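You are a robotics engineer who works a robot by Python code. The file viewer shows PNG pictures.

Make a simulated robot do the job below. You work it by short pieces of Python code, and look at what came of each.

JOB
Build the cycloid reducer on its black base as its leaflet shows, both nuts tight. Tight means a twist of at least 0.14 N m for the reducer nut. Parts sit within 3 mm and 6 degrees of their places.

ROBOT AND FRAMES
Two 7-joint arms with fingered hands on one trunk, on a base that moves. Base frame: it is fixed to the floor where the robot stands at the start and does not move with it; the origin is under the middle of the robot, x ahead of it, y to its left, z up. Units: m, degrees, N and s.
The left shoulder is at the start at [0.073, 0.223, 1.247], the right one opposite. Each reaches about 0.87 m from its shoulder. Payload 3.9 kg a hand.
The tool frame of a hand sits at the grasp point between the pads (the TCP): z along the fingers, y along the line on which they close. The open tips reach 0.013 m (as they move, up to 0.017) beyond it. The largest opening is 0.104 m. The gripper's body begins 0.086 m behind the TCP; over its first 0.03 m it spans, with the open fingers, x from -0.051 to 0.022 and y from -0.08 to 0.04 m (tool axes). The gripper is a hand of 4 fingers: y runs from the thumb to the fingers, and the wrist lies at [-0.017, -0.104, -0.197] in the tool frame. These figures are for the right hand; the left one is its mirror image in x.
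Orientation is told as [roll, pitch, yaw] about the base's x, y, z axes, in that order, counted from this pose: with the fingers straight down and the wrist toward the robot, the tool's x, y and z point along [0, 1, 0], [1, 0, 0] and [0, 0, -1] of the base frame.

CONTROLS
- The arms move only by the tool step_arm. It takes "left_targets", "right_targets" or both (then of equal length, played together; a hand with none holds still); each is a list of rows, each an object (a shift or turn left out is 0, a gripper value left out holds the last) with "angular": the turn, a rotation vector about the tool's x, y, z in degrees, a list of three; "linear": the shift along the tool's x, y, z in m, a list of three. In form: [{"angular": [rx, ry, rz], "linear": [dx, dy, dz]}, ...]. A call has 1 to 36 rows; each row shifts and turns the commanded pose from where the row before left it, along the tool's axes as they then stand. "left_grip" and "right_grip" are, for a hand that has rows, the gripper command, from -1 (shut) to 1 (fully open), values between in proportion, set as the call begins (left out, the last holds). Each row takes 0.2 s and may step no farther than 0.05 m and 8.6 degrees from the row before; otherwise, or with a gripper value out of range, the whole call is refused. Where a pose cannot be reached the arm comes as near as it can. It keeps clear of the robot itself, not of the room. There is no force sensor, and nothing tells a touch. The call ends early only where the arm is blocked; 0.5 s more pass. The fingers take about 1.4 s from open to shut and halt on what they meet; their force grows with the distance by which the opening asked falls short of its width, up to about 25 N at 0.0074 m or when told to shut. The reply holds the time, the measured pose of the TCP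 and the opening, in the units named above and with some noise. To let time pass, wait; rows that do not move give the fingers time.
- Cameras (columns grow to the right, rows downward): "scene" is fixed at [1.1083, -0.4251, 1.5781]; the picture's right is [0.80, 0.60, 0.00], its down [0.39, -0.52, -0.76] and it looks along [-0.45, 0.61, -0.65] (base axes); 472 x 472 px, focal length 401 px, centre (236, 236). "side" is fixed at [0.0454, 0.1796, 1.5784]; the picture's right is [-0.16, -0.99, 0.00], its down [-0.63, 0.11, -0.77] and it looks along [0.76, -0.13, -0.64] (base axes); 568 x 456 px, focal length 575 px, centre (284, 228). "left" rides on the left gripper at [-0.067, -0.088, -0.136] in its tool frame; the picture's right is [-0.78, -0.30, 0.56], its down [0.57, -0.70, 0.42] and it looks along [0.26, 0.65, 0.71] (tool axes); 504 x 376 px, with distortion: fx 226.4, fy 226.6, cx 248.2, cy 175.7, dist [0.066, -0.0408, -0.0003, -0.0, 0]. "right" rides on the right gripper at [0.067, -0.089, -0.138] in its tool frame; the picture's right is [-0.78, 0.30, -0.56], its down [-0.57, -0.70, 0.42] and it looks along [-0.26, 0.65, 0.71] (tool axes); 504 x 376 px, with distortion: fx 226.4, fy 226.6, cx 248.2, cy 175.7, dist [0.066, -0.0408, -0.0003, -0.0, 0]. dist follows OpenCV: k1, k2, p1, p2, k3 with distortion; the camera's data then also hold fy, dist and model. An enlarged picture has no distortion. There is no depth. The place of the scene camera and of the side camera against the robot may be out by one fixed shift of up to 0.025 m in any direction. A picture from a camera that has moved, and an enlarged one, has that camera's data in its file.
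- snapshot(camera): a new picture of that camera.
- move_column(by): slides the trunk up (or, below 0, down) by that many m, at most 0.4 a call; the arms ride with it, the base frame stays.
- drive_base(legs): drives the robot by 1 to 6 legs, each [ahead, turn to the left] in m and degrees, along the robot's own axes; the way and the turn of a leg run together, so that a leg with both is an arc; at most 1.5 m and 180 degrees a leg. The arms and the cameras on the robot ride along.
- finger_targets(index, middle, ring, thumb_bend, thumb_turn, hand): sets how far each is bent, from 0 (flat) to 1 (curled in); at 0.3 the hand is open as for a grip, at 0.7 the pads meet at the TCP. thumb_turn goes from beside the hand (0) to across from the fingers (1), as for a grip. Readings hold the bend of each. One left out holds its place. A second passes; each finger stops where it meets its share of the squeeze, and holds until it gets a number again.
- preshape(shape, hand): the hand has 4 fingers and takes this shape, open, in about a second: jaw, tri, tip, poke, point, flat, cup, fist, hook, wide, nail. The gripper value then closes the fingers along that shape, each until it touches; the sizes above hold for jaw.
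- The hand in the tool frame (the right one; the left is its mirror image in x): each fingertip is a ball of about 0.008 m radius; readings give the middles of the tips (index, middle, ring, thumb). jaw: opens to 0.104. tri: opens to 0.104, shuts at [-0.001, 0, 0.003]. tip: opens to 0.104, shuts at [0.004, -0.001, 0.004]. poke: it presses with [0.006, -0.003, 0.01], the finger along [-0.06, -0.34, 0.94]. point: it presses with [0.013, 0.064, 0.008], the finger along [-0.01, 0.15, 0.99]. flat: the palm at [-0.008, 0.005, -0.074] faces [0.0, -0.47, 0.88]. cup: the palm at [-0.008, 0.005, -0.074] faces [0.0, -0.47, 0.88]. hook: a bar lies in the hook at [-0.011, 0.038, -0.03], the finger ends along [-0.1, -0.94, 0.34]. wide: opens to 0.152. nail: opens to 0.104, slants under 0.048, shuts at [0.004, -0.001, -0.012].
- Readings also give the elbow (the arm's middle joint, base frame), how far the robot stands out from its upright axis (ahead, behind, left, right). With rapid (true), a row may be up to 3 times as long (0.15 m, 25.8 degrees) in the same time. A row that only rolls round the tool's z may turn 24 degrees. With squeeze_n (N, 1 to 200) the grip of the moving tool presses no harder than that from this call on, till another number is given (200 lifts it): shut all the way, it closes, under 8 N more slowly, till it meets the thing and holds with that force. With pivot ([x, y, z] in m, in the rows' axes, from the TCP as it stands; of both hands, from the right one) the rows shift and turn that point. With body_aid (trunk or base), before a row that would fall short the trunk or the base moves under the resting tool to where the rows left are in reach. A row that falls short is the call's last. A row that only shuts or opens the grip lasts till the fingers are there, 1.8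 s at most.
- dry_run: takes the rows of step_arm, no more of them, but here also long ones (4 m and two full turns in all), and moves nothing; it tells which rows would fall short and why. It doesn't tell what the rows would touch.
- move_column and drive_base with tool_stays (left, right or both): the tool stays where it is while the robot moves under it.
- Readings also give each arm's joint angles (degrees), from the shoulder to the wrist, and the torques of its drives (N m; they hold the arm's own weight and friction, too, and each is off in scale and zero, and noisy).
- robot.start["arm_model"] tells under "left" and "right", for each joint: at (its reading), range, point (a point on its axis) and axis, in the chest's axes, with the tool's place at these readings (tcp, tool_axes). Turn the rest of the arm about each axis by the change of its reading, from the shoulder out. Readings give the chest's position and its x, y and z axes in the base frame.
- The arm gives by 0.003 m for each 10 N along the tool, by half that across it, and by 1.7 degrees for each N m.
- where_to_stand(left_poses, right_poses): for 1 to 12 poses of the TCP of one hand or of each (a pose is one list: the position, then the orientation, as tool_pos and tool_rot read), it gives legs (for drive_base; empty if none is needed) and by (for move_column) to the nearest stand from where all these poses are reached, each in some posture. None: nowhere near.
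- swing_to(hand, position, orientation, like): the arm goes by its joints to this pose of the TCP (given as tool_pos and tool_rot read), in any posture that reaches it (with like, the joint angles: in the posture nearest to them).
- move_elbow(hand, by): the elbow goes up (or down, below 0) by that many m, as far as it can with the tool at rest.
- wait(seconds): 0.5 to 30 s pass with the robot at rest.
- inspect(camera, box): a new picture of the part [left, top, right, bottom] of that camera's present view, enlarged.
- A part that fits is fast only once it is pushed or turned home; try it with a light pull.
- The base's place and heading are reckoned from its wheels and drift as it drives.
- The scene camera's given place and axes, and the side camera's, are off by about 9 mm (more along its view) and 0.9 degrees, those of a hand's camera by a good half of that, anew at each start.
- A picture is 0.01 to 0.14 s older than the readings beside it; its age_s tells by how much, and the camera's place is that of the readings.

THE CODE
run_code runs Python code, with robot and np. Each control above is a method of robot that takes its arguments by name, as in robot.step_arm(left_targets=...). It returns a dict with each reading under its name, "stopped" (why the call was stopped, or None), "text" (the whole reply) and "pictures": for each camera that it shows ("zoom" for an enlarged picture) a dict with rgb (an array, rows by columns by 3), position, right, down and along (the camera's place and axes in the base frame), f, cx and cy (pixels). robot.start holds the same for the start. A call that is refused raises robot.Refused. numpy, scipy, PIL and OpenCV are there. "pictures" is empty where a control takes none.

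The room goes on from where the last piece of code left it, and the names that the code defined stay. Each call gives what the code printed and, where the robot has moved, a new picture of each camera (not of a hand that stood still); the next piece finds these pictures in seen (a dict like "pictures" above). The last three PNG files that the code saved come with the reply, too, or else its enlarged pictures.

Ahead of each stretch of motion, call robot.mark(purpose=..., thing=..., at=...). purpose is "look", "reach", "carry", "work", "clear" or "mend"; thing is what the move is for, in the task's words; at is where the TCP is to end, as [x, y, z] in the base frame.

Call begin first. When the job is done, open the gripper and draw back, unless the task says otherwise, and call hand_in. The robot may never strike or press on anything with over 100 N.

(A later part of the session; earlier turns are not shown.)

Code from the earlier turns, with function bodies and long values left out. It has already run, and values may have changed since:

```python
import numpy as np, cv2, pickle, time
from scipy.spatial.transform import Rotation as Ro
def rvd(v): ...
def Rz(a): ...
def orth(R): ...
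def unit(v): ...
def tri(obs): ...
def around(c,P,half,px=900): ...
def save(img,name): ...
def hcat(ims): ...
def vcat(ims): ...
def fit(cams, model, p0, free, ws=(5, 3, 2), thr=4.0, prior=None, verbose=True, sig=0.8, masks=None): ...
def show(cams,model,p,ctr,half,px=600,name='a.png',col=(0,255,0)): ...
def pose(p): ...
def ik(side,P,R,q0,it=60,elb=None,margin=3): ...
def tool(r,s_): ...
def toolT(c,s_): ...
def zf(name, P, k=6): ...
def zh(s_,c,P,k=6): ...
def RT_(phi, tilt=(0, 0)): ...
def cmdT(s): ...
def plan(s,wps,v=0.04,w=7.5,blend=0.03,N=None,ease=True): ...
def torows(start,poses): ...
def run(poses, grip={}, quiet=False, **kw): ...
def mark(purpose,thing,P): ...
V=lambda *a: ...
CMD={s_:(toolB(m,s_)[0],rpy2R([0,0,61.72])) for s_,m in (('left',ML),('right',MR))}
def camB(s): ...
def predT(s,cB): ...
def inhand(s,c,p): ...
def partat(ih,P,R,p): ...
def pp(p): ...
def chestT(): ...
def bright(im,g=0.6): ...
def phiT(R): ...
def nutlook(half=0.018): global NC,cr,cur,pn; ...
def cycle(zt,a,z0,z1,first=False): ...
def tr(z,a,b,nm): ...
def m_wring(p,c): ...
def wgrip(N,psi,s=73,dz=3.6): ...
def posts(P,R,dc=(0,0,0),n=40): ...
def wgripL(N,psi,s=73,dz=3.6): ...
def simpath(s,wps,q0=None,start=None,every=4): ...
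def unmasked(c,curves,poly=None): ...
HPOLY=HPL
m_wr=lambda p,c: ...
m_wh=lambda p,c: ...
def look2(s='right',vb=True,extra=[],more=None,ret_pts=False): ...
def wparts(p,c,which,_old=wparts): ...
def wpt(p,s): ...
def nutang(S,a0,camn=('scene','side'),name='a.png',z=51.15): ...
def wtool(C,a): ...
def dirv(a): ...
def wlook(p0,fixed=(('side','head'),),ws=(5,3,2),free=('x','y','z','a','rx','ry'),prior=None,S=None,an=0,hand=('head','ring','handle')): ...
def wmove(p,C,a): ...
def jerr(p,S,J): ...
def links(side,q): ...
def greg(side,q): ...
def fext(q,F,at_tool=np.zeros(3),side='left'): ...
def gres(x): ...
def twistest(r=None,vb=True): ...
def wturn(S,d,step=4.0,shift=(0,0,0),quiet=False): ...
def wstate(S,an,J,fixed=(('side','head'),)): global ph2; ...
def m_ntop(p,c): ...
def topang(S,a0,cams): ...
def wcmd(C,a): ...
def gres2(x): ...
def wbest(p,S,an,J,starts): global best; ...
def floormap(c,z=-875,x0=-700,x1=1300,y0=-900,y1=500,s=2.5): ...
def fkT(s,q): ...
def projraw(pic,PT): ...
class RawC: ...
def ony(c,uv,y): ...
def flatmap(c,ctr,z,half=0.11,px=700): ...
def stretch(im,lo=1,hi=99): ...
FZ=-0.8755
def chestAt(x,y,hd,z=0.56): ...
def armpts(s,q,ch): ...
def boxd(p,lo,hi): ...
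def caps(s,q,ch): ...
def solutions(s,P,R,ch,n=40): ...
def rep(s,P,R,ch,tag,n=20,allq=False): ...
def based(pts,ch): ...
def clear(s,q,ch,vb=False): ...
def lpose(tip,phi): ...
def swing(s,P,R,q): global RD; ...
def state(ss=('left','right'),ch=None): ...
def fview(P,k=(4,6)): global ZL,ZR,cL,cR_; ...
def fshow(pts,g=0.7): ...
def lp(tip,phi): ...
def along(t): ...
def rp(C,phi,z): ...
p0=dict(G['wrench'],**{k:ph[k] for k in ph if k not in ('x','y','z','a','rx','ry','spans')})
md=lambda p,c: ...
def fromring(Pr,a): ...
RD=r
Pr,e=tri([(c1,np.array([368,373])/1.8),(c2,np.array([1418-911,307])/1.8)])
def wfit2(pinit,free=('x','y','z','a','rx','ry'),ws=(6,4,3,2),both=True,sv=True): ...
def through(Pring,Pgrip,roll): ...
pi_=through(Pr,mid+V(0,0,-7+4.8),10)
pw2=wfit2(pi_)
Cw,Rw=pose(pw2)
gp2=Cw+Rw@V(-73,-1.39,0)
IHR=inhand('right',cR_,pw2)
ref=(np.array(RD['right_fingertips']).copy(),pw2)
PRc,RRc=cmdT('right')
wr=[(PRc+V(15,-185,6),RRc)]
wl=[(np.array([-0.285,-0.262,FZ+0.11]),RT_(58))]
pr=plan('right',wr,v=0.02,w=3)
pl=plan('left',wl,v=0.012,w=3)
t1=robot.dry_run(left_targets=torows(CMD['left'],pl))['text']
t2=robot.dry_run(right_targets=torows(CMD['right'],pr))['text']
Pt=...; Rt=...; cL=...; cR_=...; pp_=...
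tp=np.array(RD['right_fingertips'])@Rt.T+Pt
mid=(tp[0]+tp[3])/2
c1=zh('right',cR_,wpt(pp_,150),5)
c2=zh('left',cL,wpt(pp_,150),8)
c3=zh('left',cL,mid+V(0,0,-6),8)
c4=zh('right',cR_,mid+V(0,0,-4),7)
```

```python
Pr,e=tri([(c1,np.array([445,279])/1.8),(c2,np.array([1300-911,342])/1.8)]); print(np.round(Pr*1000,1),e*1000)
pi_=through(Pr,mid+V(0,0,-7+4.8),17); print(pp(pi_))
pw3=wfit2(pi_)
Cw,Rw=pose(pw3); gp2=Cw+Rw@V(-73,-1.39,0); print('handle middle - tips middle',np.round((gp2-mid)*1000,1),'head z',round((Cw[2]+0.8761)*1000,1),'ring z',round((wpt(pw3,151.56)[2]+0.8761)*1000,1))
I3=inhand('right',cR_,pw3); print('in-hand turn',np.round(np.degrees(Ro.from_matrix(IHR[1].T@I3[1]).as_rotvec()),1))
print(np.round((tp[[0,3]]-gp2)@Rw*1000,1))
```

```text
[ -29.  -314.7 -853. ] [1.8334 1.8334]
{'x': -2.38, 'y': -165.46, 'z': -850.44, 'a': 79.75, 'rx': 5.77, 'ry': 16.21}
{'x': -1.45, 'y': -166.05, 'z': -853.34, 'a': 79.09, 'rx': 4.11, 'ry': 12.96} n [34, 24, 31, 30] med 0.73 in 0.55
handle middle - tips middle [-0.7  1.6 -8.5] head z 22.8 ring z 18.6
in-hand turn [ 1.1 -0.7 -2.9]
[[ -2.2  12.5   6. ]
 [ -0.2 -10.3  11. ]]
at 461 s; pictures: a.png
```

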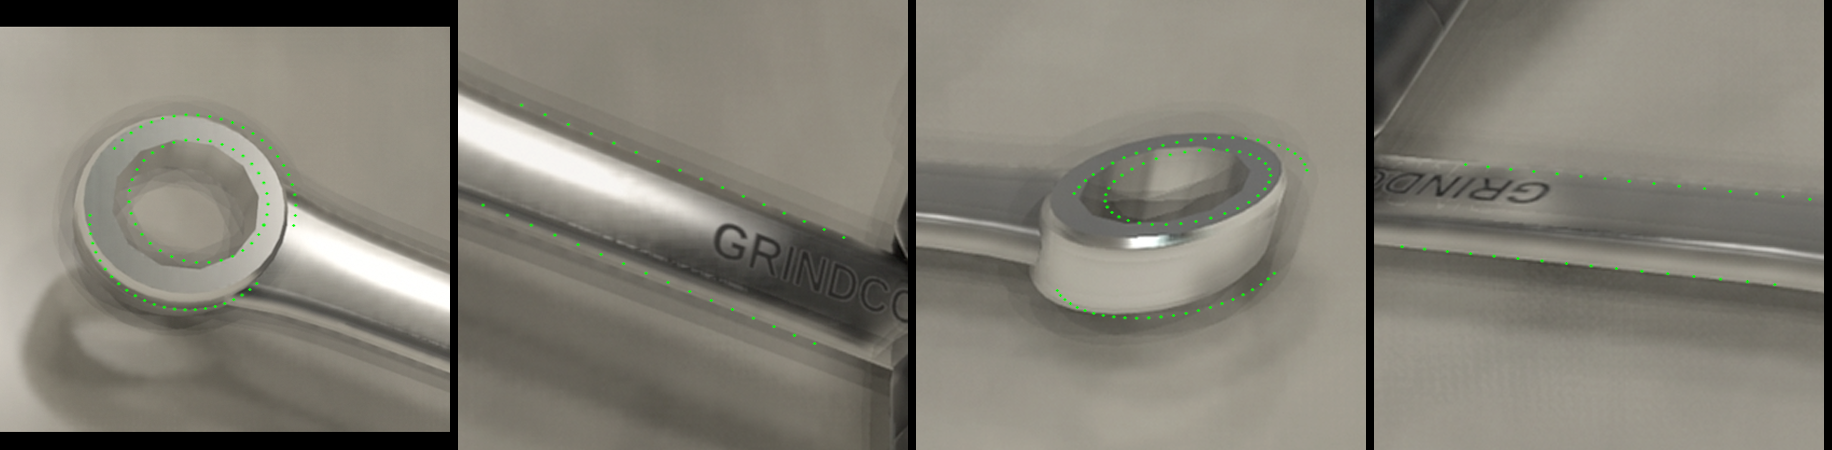

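```python
BOX=[110,140,300,250]
def hsnap(): return robot.inspect(camera='right',box=BOX)['pictures']['zoom']['rgb']
A_=hsnap(); fa=np.array(RD['right_fingertips'])
r=robot.wait(seconds=3); RD=r
B_=hsnap(); print(r['right_width'],(np.array(r['right_fingertips'])-fa)[[0,3]]*1000)
def shift_(A_,B_,box):
    x0,y0,x1,y1=box; a=cv2.cvtColor(A_,cv2.COLOR_RGB2GRAY).astype(np.float32); b=cv2.cvtColor(B_,cv2.COLOR_RGB2GRAY).astype(np.float32)
    a=cv2.Laplacian(cv2.GaussianBlur(a,(0,0),1.2),cv2.CV_32F); b=cv2.Laplacian(cv2.GaussianBlur(b,(0,0),1.2),cv2.CV_32F)
    return np.round(cv2.phaseCorrelate(a[y0:y1,x0:x1],b[y0:y1,x0:x1],cv2.createHanningWindow((x1-x0,y1-y0),cv2.CV_32F))[0],2)
print('ring',shift_(A_,B_,(20,50,180,210)),'letters',shift_(A_,B_,(260,160,400,260)))
save(hcat([bright(cv2.resize(i,None,fx=1.8,fy=1.8),0.8) for i in (A_,B_)]),'a.png')
```

```text
0.0034 [[0.8 0.9 1.2]
 [0.  0.  0. ]]
ring [ 2.23 -6.09] letters [ 0.27 -2.99]
at 464 s; pictures: scene, side, a.png
```

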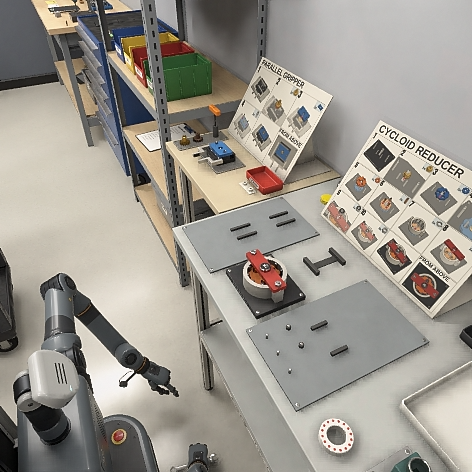

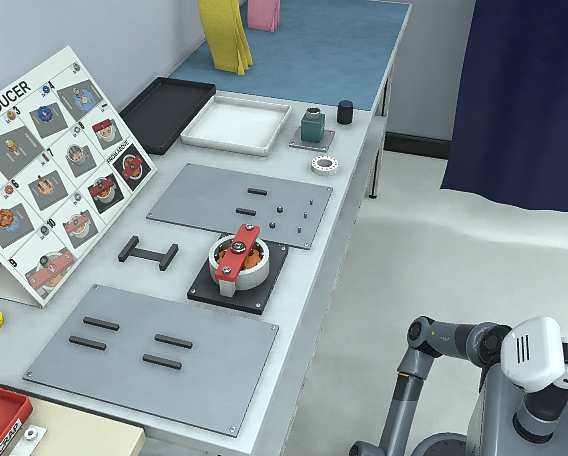

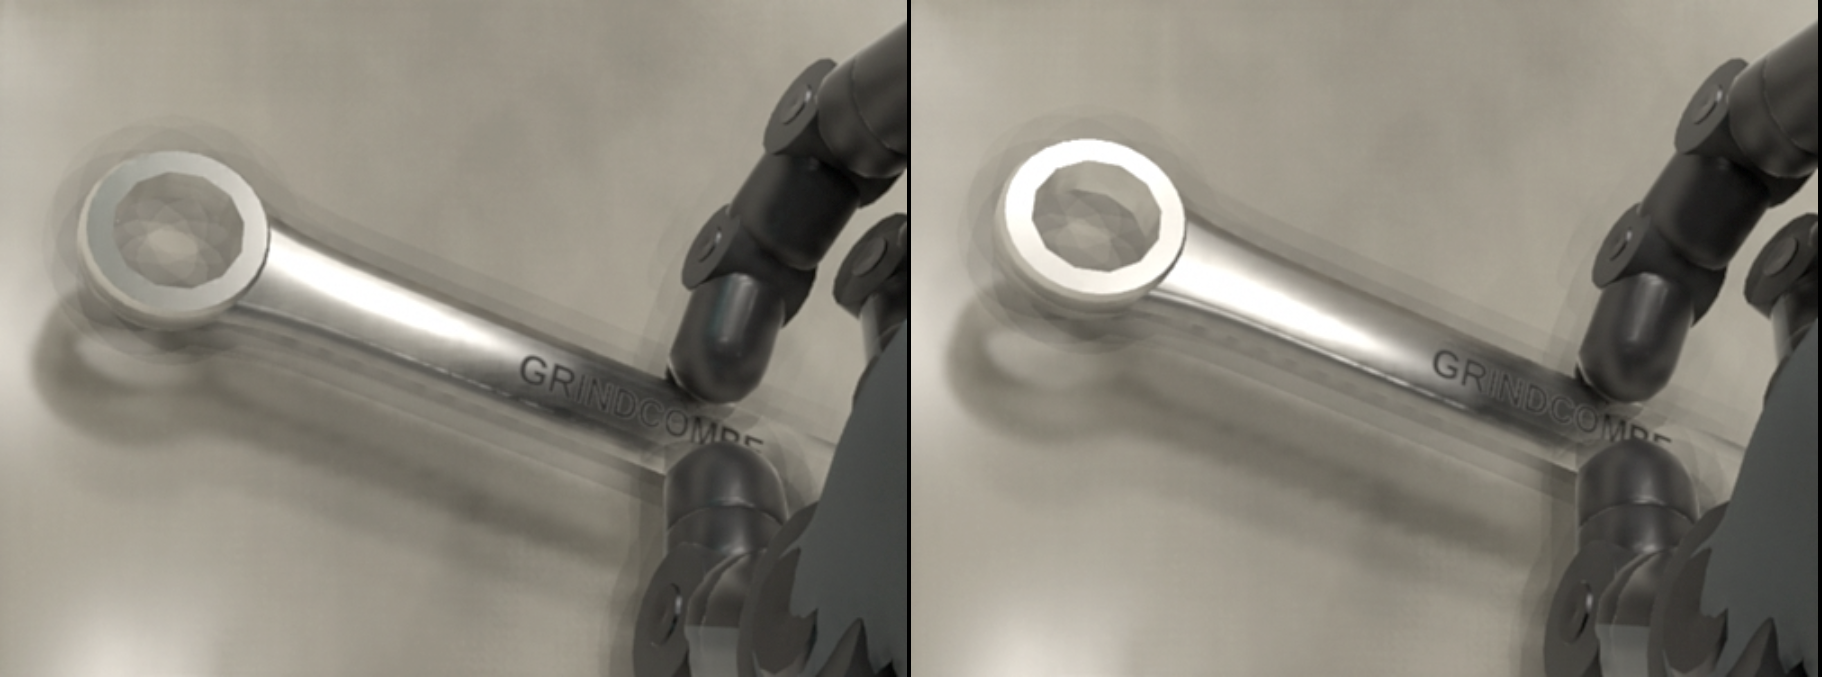

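```python
for i in range(3):
    r=robot.wait(seconds=2); RD=r; C_=hsnap()
    print(r['right_width'],np.round((np.array(r['right_fingertips'])-fa)[[0,3]]*1000,1).tolist(),'ring',shift_(B_,C_,(20,50,180,210)),'letters',shift_(B_,C_,(260,160,400,260)))
c4=zh('right',predT('right',camB('right')),mid+V(0,0,-4),7); c3=zh('left',cL,mid+V(0,0,-6),8)
save(hcat([bright(cv2.resize(i,None,fx=1.2,fy=1.2),0.8) for i in (C_,c4.img,c3.img)]),'a.png')
```

```text
0.0038 [[0.8, 0.9, 1.2], [0.0, 0.0, 0.0]] ring [-0.78  1.66] letters [-0.    0.68]
0.0038 [[0.8, 0.9, 1.2], [0.0, 0.0, 0.0]] ring [-0.79  1.68] letters [0.01 0.67]
0.0038 [[0.8, 0.9, 1.2], [0.0, 0.0, 0.0]] ring [-0.76  1.66] letters [-0.01  0.71]
at 470 s; pictures: scene, side, a.png
```

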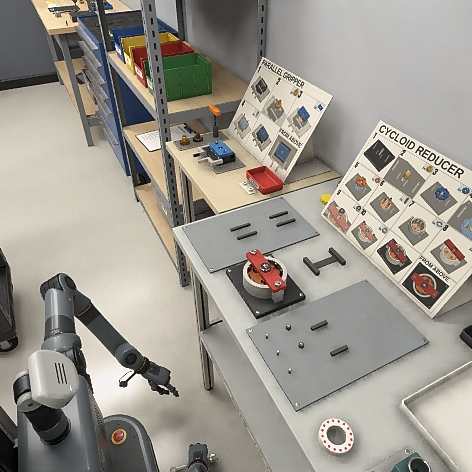

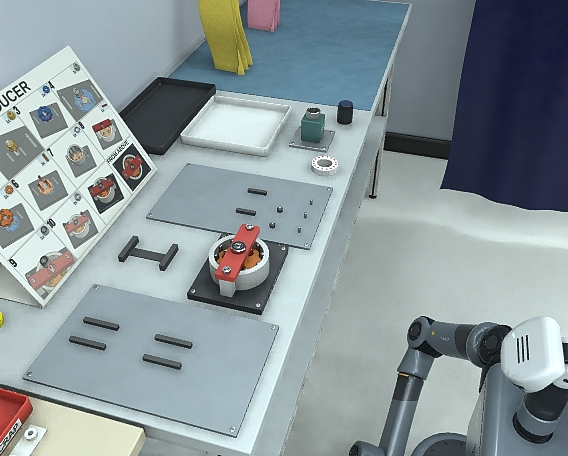

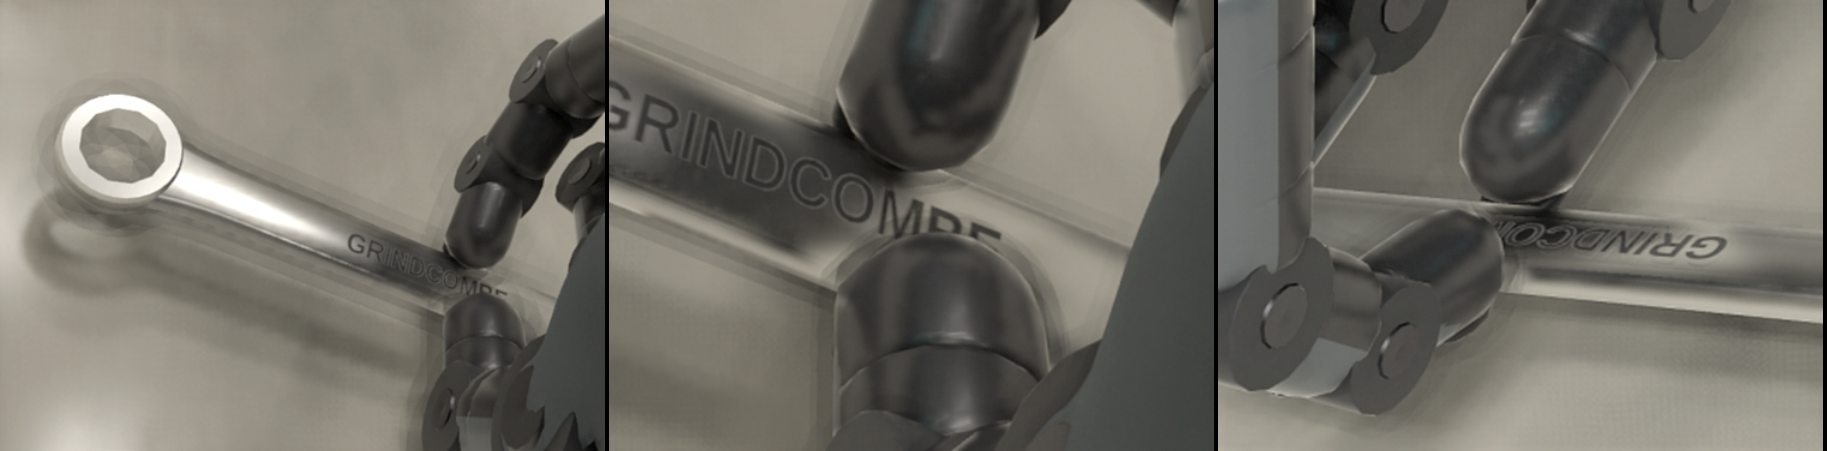

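```python
def held():
    C_=hsnap(); print('width',RD['right_width'],np.round((np.array(RD['right_fingertips'])-fa)[[0,3]]*1000,1).tolist(),'ring',shift_(B_,C_,(20,50,180,210)),'letters',shift_(B_,C_,(260,160,400,260))); save(bright(cv2.resize(C_,None,fx=1.5,fy=1.5),0.8),'a.png')
def ride(by=None,legs=None):
    global RD
    c0=(np.array(RD['chest position']),orth(np.array(RD['chest axes']).T))
    r=robot.move_column(by=by) if by is not None else robot.drive_base(legs=legs); RD=r; print('stopped',r['stopped'],r['robot x, y, heading'],r['chest position'])
    for s in ('left','right'):
        CMD[s]=tool(r,s); print(s,np.round(cmdT(s)[0]*1000,1),round(phiT(cmdT(s)[1]),1))
mark('mend','dropped wrench',cmdT('right')[0]+V(0,0,400))
ride(by=0.4); held()
```

```text
stopped None [0.5016, -0.4071, 62.0] [0.5014, -0.4104, 0.9551]
left [-286.6 -261.7 -364.9] 58.1
right [ -17.4 -230.5 -459.4] 156.1
width 0.0039 [[0.8, 0.9, 1.2], [0.0, 0.0, 0.0]] ring [-1.42  1.9 ] letters [-0.38  1.02]
at 475 s; pictures: scene, right, left, side, a.png
```

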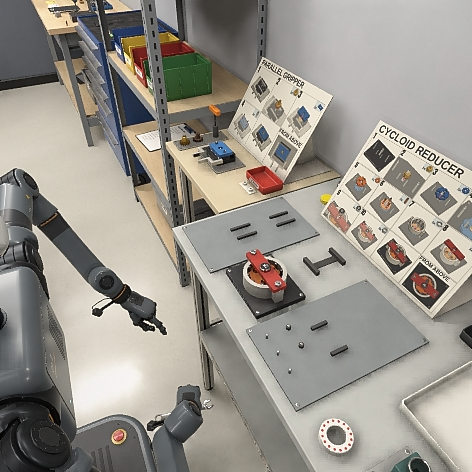

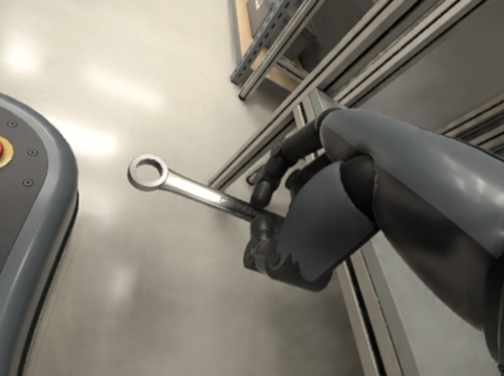

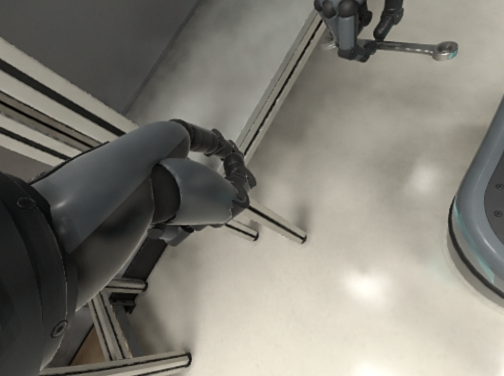

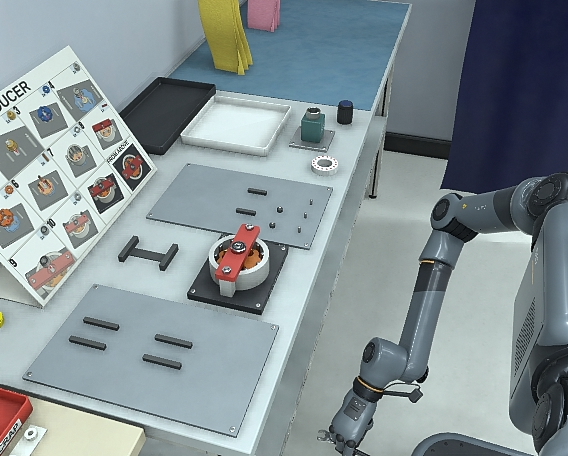

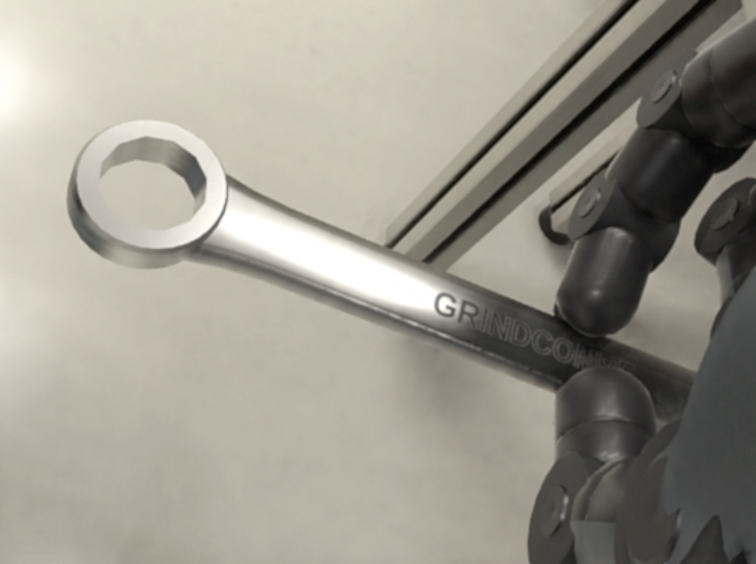

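```python
PRc,RRc=cmdT('right'); PLc,RLc=cmdT('left')
wr=[(V(-70,-272,-296),RRc)]; wl=[(V(-360,-255,-280),RLc)]
pr=plan('right',wr,v=0.018,w=3); pl=plan('left',wl,v=0.012,w=3)
print(len(pl),len(pr))
t1=robot.dry_run(left_targets=torows(CMD['left'],pl))['text']; t2=robot.dry_run(right_targets=torows(CMD['right'],pr))['text']; print(t1[:200]); print(t2[:200])
if t1.startswith('every row') and t2.startswith('every row'):
    n=max(len(pl),len(pr)); mark('mend','dropped wrench',wr[-1][0])
    r=run({'left':pl+[pl[-1]]*(n-len(pl)),'right':pr+[pr[-1]]*(n-len(pr))},quiet=True); held()
    ch=chestT(); chu=(ch[0]+V(0,0,400),ch[1])
    for dz in (0,130,260,400): state(ch=(ch[0]+V(0,0,dz),ch[1]))
```

```text
12 12
every row is in reach
left fingertips at the last pose, as now bent (base frame): [[0.386, 0.071, 0.596], [0.314, 0.055, 0.652], [0.302, 0.07, 0.657], [0.361, 0.049, 0.622]]
every row is in reach
right fingertips at the last pose, as now bent (base frame): [[0.568, -0.093, 0.591], [0.59, -0.089, 0.636], [0.607, -0.079, 0.643], [0.589, -0.105, 0.591]]
width 0.0039 [[0.8, 0.9, 1.2], [0.0, 0.0, 0.0]] ring [-1.84  2.34] letters [-1.33 -0.28]
left [-62, 77, 22, 118, -74, 26, 130] [('ha', 127), ('wr', 142), ('fo', 178), ('sh', 323)] elbow [-493 -630  957] wrist [-428 -336  794]
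right [51, 45, -95, 131, 15, -47, 49] [('wr', 117), ('el', 125), ('up', 126), ('ha', 128)] elbow [ 386 -314  831] wrist [  42 -302  770]
left [-62, 77, 22, 118, -74, 26, 130] [('ha', 77), ('wr', 136), ('fo', 186), ('sh', 371)] elbow [-493 -630 1087] wrist [-428 -336  924]
right [51, 45, -95, 131, 15, -47, 49] [('ha', 88), ('wr', 103), ('fo', 131), ('el', 133)] elbow [ 386 -314  961] wrist [  42 -302  900]
left [-62, 77, 22, 118, -74, 26, 130] [('ha', 99), ('wr', 186), ('fo', 249), ('sh', 449)] elbow [-493 -630 1217] wrist [-428 -336 1054]
right [51, 45, -95, 131, 15, -47, 49] [('ha', 100), ('wr', 148), ('fo', 196), ('el', 203)] elbow [ 386 -314 1091] wrist [  42 -302 1030]
left [-62, 77, 22, 118, -74, 26, 130] [('ha', 203), ('wr', 290), ('fo', 355), ('sh', 552)] elbow [-493 -630 1357] wrist [-428 -336 1194]
right [51, 45, -95, 131, 15, -47, 49] [('ha', 194), ('wr', 255), ('fo', 309), ('el', 316)] elbow [ 386 -314 1231] wrist [  42 -302 1170]
at 479 s; pictures: scene, right, left, side, a.png
```

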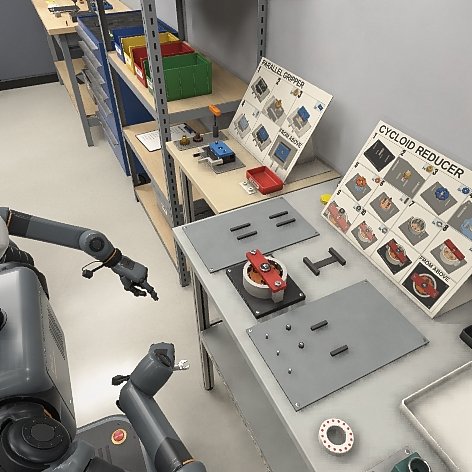

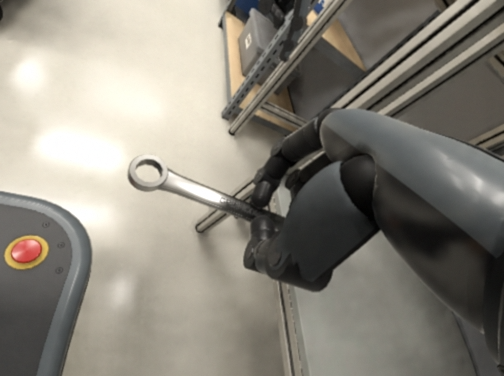

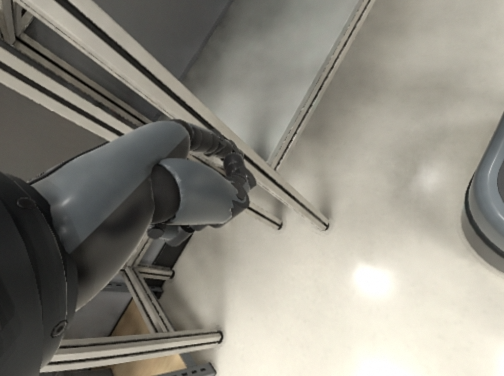

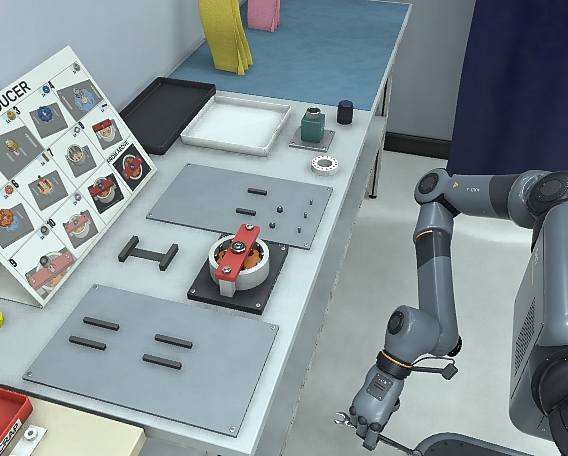

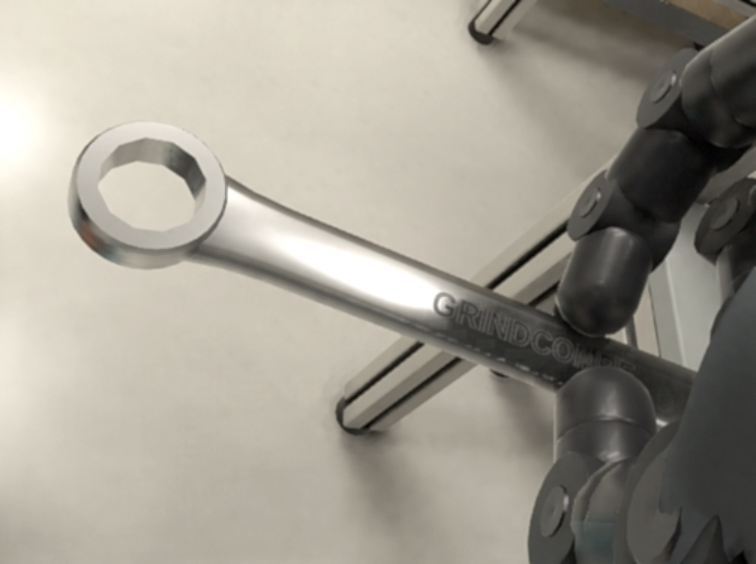

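```python
mark('mend','dropped wrench',cmdT('right')[0]+V(0,0,395))
ride(by=0.395); held()
ch=chestT()
for d in (0.20,0.22):
    c2_=(ch[0]+dirv(87.8)*d,ch[1]); cp,cR=c2_
    Rpl=Rz(7)@cmdT('right')[1]; q,e=ik('right',cR.T@(V(-15,178,0)-cp),cR.T@Rpl,np.array([70,40,-90,50,60,-20,0.])); print(d,np.round(q).astype(int).tolist(),e,np.round(armpts('right',q,c2_)[2][3]*1000)); state(ch=c2_)
print(RD['stands out'])
```

```text
stopped None [0.5016, -0.4071, 62.0] [0.5019, -0.4091, 1.3507]
left [-359.6 -255.5  116.1] 58.0
right [ -72.1 -271.4   98.3] 156.1
width 0.0038 [[0.8, 0.9, 1.2], [0.0, 0.0, 0.0]] ring [-3.99  9.28] letters [-0.76  3.63]
0.2 [65, 30, -92, 75, 98, -23, -30] 3.099853714394846e-05 [307. -52. 379.]
left [-62, 76, 21, 118, -75, 27, 130] [('ha', 165), ('wr', 233), ('fo', 289), ('el', 438)] elbow [-485 -429 1350] wrist [-421 -135 1187]
right [51, 45, -95, 130, 15, -46, 49] [('ha', 147), ('wr', 205), ('fo', 257), ('el', 263)] elbow [ 393 -113 1226] wrist [  50 -100 1164]
0.22 [66, 32, -96, 81, 91, -20, -21] 3.6006814850462686e-05 [320. -33. 386.]
left [-62, 76, 21, 118, -75, 27, 130] [('ha', 165), ('wr', 233), ('fo', 289), ('el', 430)] elbow [-485 -409 1350] wrist [-421 -115 1187]
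right [51, 45, -95, 130, 15, -46, 49] [('ha', 147), ('wr', 205), ('fo', 257), ('el', 263)] elbow [ 394  -93 1226] wrist [  51  -80 1164]
[0.383, 0.242, 0.564, 0.448]
at 484 s; pictures: scene, right, left, side, a.png
```

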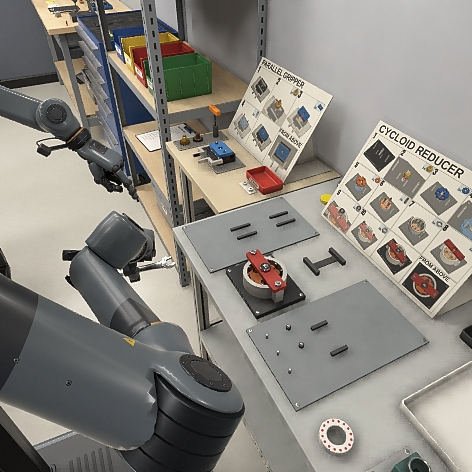

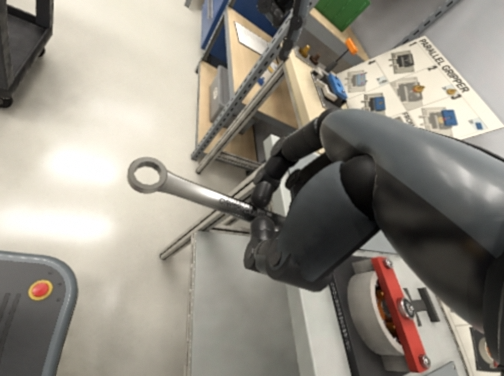

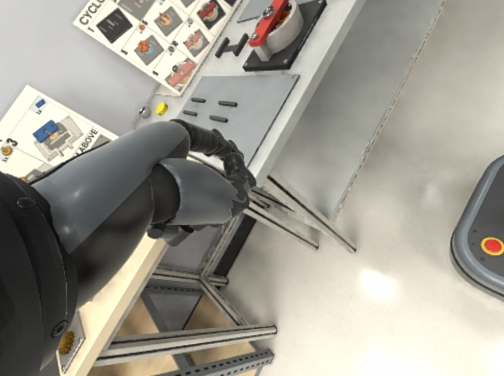

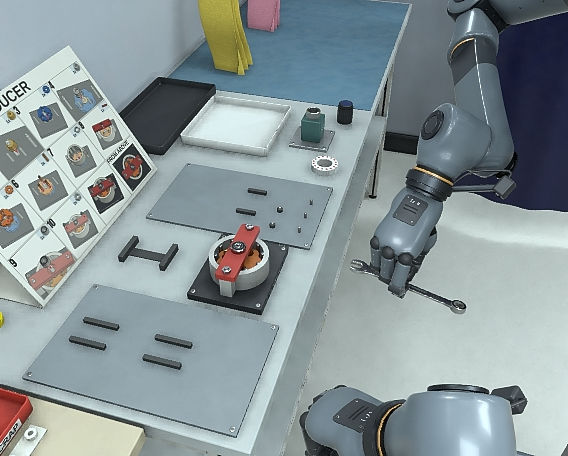

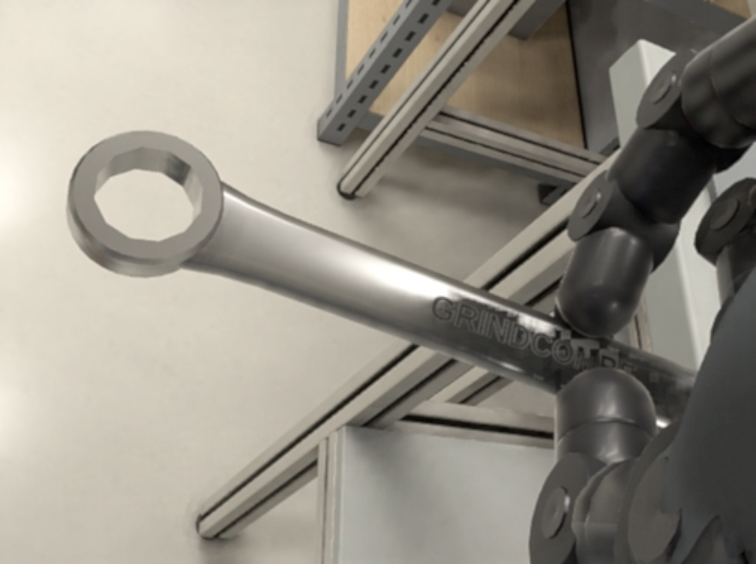

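```python
PRc,RRc=cmdT('right')
wr=[(V(-125,-130,92),RRc),(V(-135,-30,75),RRc)]
pr=plan('right',wr,v=0.022,w=3,blend=0.03)
t2=robot.dry_run(right_targets=torows(CMD['right'],pr))['text']; print(len(pr),t2[:200])
if t2.startswith('every row'):
    mark('mend','dropped wrench',wr[-1][0])
    r=run({'right':pr},quiet=True); held(); state(('right',))
```

```text
14 every row is in reach
right fingertips at the last pose, as now bent (base frame): [[0.617, 0.153, 0.963], [0.639, 0.156, 1.009], [0.656, 0.167, 1.015], [0.638, 0.14, 0.964]]
width 0.0038 [[0.8, 0.9, 1.2], [0.0, 0.0, 0.0]] ring [-4.3   7.97] letters [-3.04  2.98]
right [75, 22, -97, 81, 69, -23, 17] [('ha', 125), ('wr', 184), ('fo', 236), ('el', 320)] elbow [ 250 -232 1290] wrist [ -21  -61 1142]
at 487 s; pictures: scene, right, side, a.png
```

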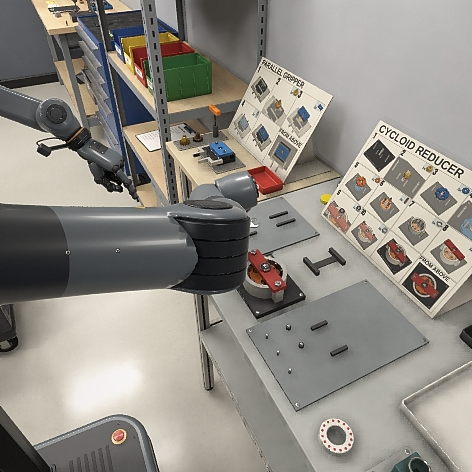

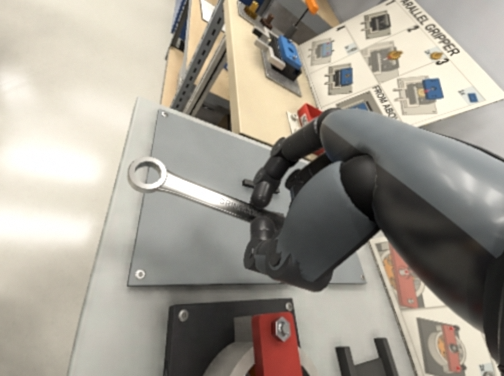

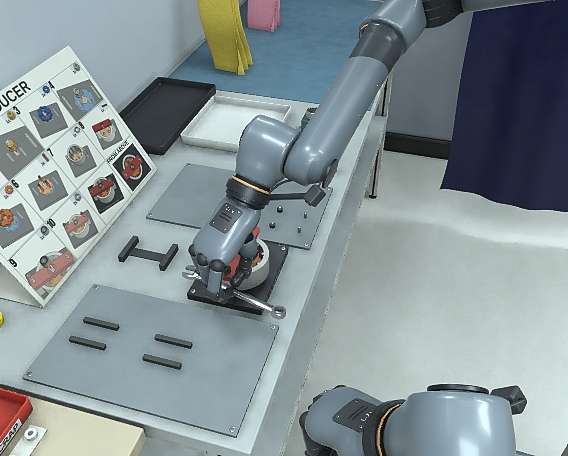

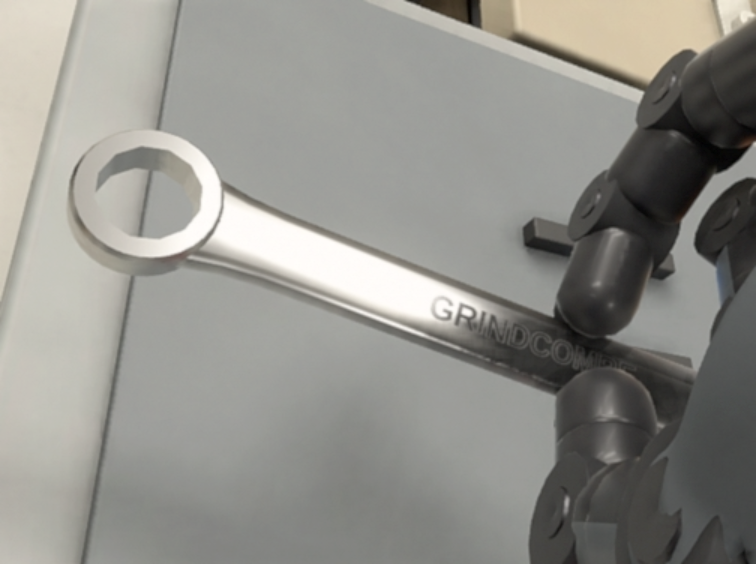

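```python
mark('mend','wrench back to its rest',cmdT('right')[0]+dirv(87.8)*0.17)
ride(legs=[[0.17,0]]); held(); state()
cR_=predT('right',camB('right')); Pt,Rt=toolT(cR_,'right'); pp_=partat(IHR,Pt,Rt,pw2); print(pp(pp_))
cams=[zf('side',wpt(pp_,3),6),zf('side',wpt(pp_,148),6),zf('scene',wpt(pp_,3),6),zf('scene',wpt(pp_,148),6)]
K_={id(c):k for c,k in zip(cams,('head','ring','head','ring'))}; md=lambda p,c: wparts(p,c,(K_[id(c)],))
save(hcat([bright(show([c],md,pp_,wpt(pp_,148 if K_[id(c)]=='ring' else 3),0.03,450,None),0.9) for c in cams]),'a.png')
```

```text
stopped None [0.5833, -0.2593, 61.8] [0.5836, -0.2551, 1.3507]
left [-353.8  -83.4  116.1] 58.1
right [-127.9  140.2   75. ] 156.3
width 0.0038 [[0.8, 0.9, 1.2], [0.0, 0.0, 0.0]] ring [-4.12  8.56] letters [-2.76  2.96]
left [-62, 76, 21, 118, -75, 27, 130] [('ha', 167), ('wr', 235), ('fo', 293), ('el', 452)] elbow [-487 -456 1350] wrist [-423 -161 1189]
right [75, 23, -97, 81, 69, -23, 17] [('ha', 125), ('wr', 184), ('fo', 235), ('el', 317)] elbow [ 257  -55 1290] wrist [ -15  114 1142]
{'x': -117.01, 'y': 207.62, 'z': 82.26, 'a': 82.24, 'rx': 3.01, 'ry': 12.07}
at 489 s; pictures: scene, right, left, side, a.png
```

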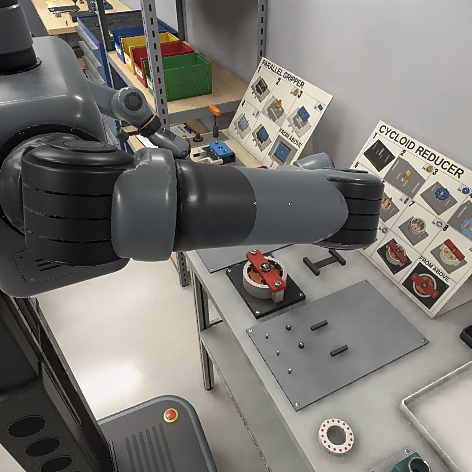

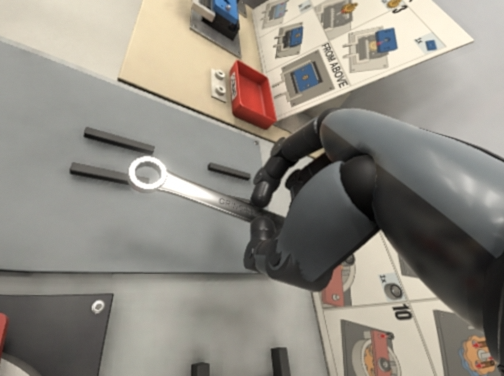

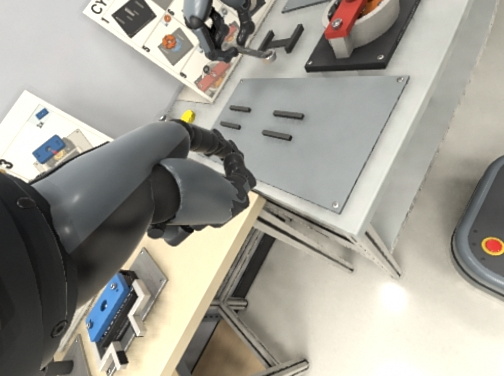

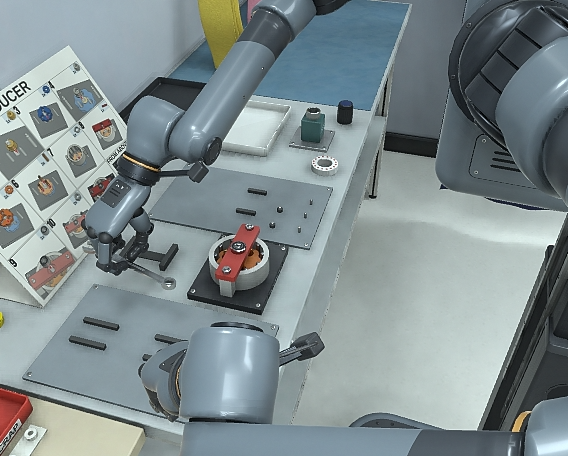

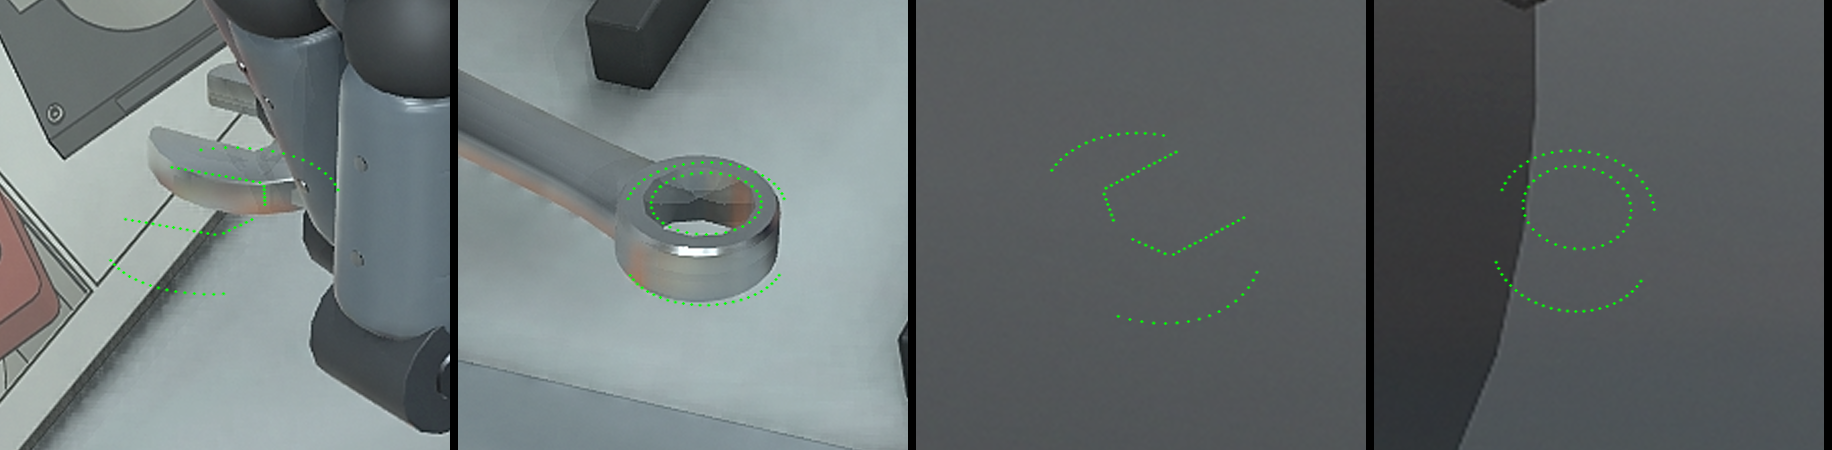

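```python
print(HPOLY if not isinstance(HPOLY,dict) else HPOLY.keys())
HL_=np.array(HPOLY).copy()
clft,curL=look2('left')
HPOLY=np.array([[504,140],[335,100],[280,118],[245,180],[232,280],[262,300],[330,298],[504,376]]).astype(HL_.dtype)
crt,curR=look2('right')
def ov(c,cur):
    im=c.img.copy(); s=im.shape[1]/504
    for L in cur:
        for u in c.proj(np.array(L).reshape(-1,3)): 
            if np.isfinite(u).all(): cv2.circle(im,(int(round(u[0])),int(round(u[1]))),1,(0,255,0),-1)
    return cv2.resize(im,(930,int(930*im.shape[0]/im.shape[1])),interpolation=cv2.INTER_AREA)
save(hcat([ov(clft,curL),ov(crt,curR)]),'a.png')
```

```text
[[-10. 165.]
 [ 80. 140.]
 [150. 118.]
 [186. 115.]
 [225. 140.]
 [260. 185.]
 [258. 200.]
 [272. 240.]
 [268. 260.]
 [200. 275.]
 [150. 232.]
 [ 75. 300.]
 [ 50. 385.]
 [-10. 385.]]
[('A1', 0.61), ('A2', 0.52), ('A3', 0.5), ('B1', 0.63), ('B4', 0.8)] [0.2 0.6 8.2 0.7 1.1] inl 395 475 
 seen-cmd [ 3.9   3.46 -0.15] [-0.02 -0.03 -0.64] seen [-349.92  -79.92  115.91]
[('A4', 0.47), ('B4', 0.59)] [1.6 0.9] inl 102 180 
 seen-cmd [ 7.5   2.11 -0.56] [-0.09  0.53 -0.74] seen [-120.43  142.32   74.41]
at 489 s; pictures: a.png
```

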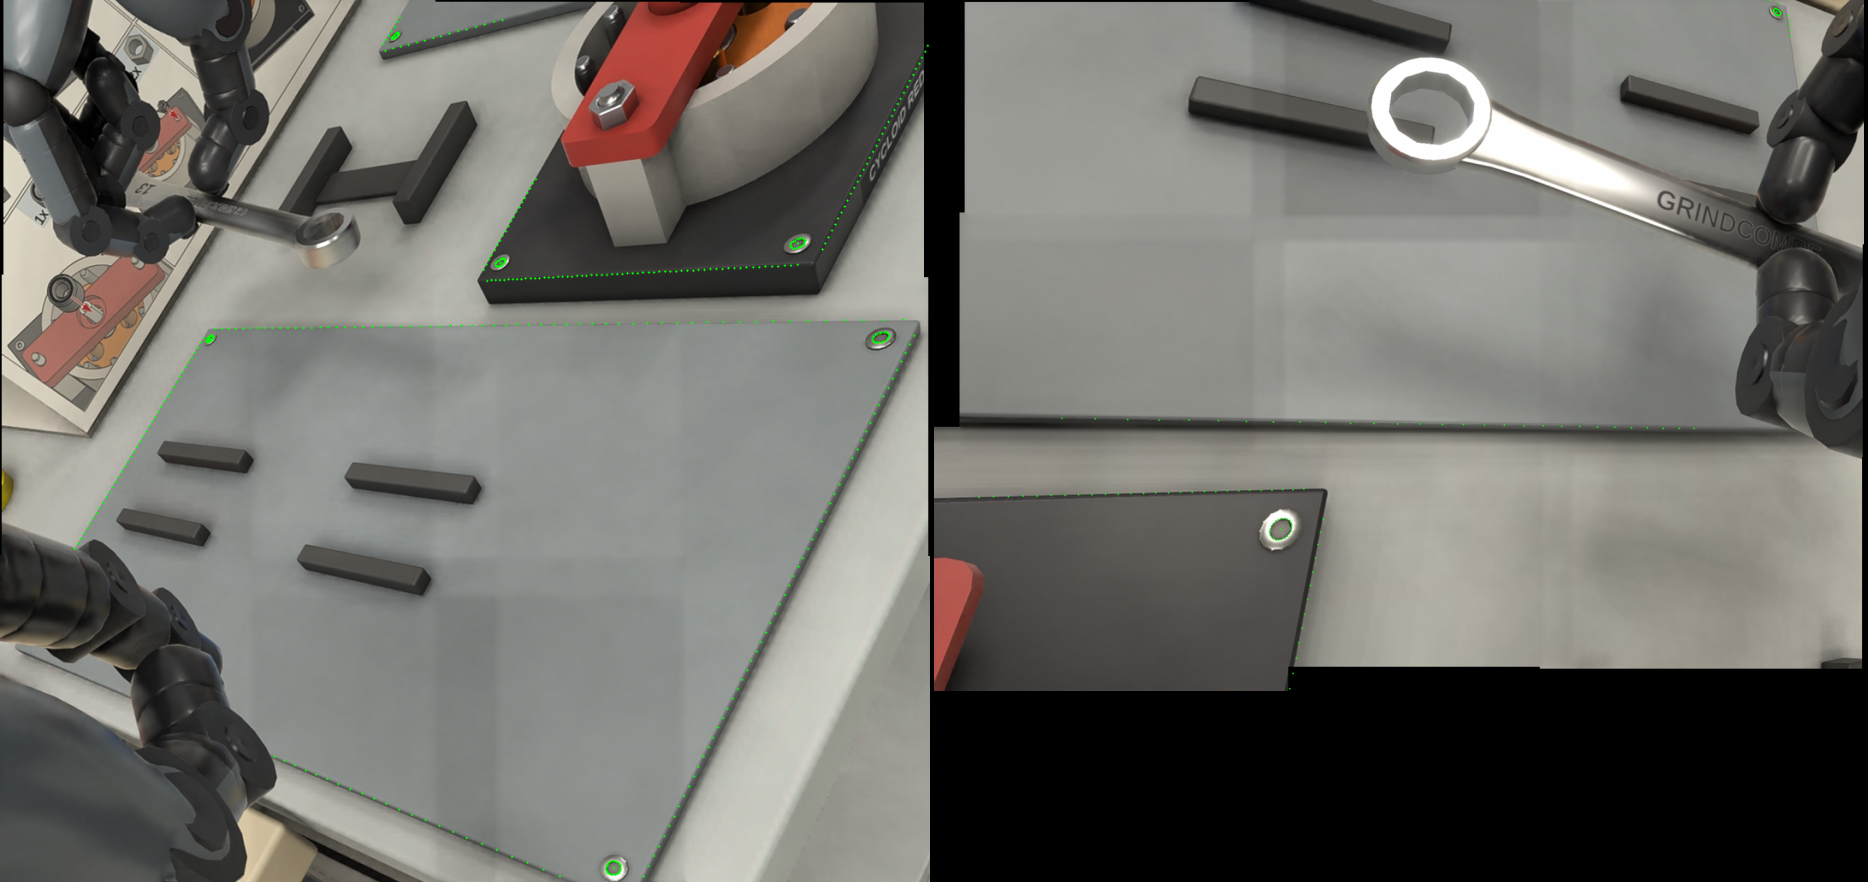

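```python
cL=clft; cR_=crt; Pt,Rt=toolT(cR_,'right'); pp_=partat(IHR,Pt,Rt,pw2); print(pp(pp_))
def wcams(p):
    cams=[zf('side',wpt(p,3),6),zf('side',wpt(p,148),6),zh('left',cL,wpt(p,148),7),zh('right',cR_,wpt(p,148),5),zh('right',cR_,wpt(p,108),4)]
    return cams,('head','ring','ring','ring','handle')
def wshow(cams,ks,p):
    K_={id(c):k for c,k in zip(cams,ks)}; md=lambda p,c: wparts(dict(p,spans=((88,130),)),c,(K_[id(c)],))
    save(hcat([bright(show([c],md,p,wpt(p,{'ring':148,'head':3,'handle':108}[k]),0.026,370,None),0.9) for c,k in zip(cams,ks)]),'a.png')
def wfit3(cams,ks,p,ws=(6,4,3,2)):
    K_={id(c):k for c,k in zip(cams,ks)}; md=lambda p,c: wparts(dict(p,spans=((88,130),)),c,(K_[id(c)],))
    return fit(cams,md,p,['x','y','z','a','rx','ry'],ws=ws,thr=2.5)
cams,ks=wcams(pp_); wshow(cams,ks,pp_)
```

```text
{'x': -107.97, 'y': 209.38, 'z': 81.6, 'a': 81.58, 'rx': 3.26, 'ry': 12.4}
at 489 s; pictures: a.png
```

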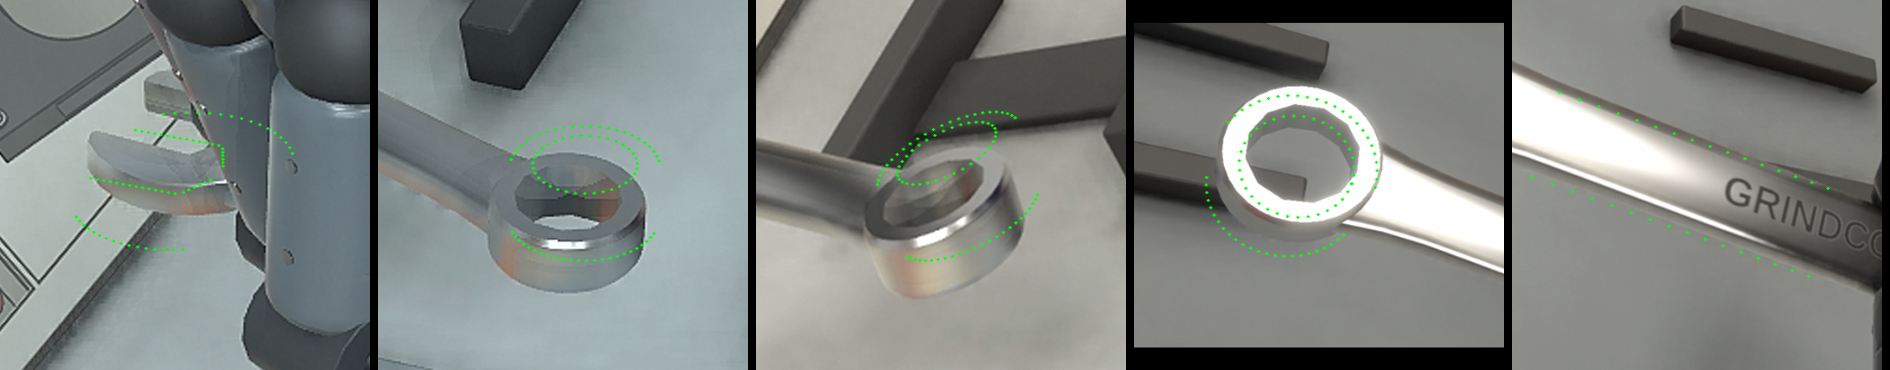

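```python
cr=[around(c,wpt(pp_,148),0.026,370) for c in cams[1:4]]
Pr,e=tri([(cr[0],(189,197)),(cr[1],(180,199)),(cr[2],(168,154))]); print(np.round(Pr*1000,1),np.round(e*1000,2))
tp=np.array(RD['right_fingertips'])@Rt.T+Pt; mid=(tp[0]+tp[3])/2
pi_=through(Pr,mid+V(0,0,-7+4.8),12); print(pp(pi_))
pw4=wfit3(cams,ks,pi_); wshow(cams,ks,pw4)
```

```text
[-133.7   60.4   79.4] [0.39 0.37 0.41]
{'x': -105.28, 'y': 209.24, 'z': 84.14, 'a': 79.17, 'rx': 5.81, 'ry': 11.08}
{'x': -105.18, 'y': 209.27, 'z': 83.38, 'a': 79.16, 'rx': 4.87, 'ry': 9.13} n [22, 76, 58, 71, 30] med 0.46 in 0.71
at 489 s; pictures: a.png
```

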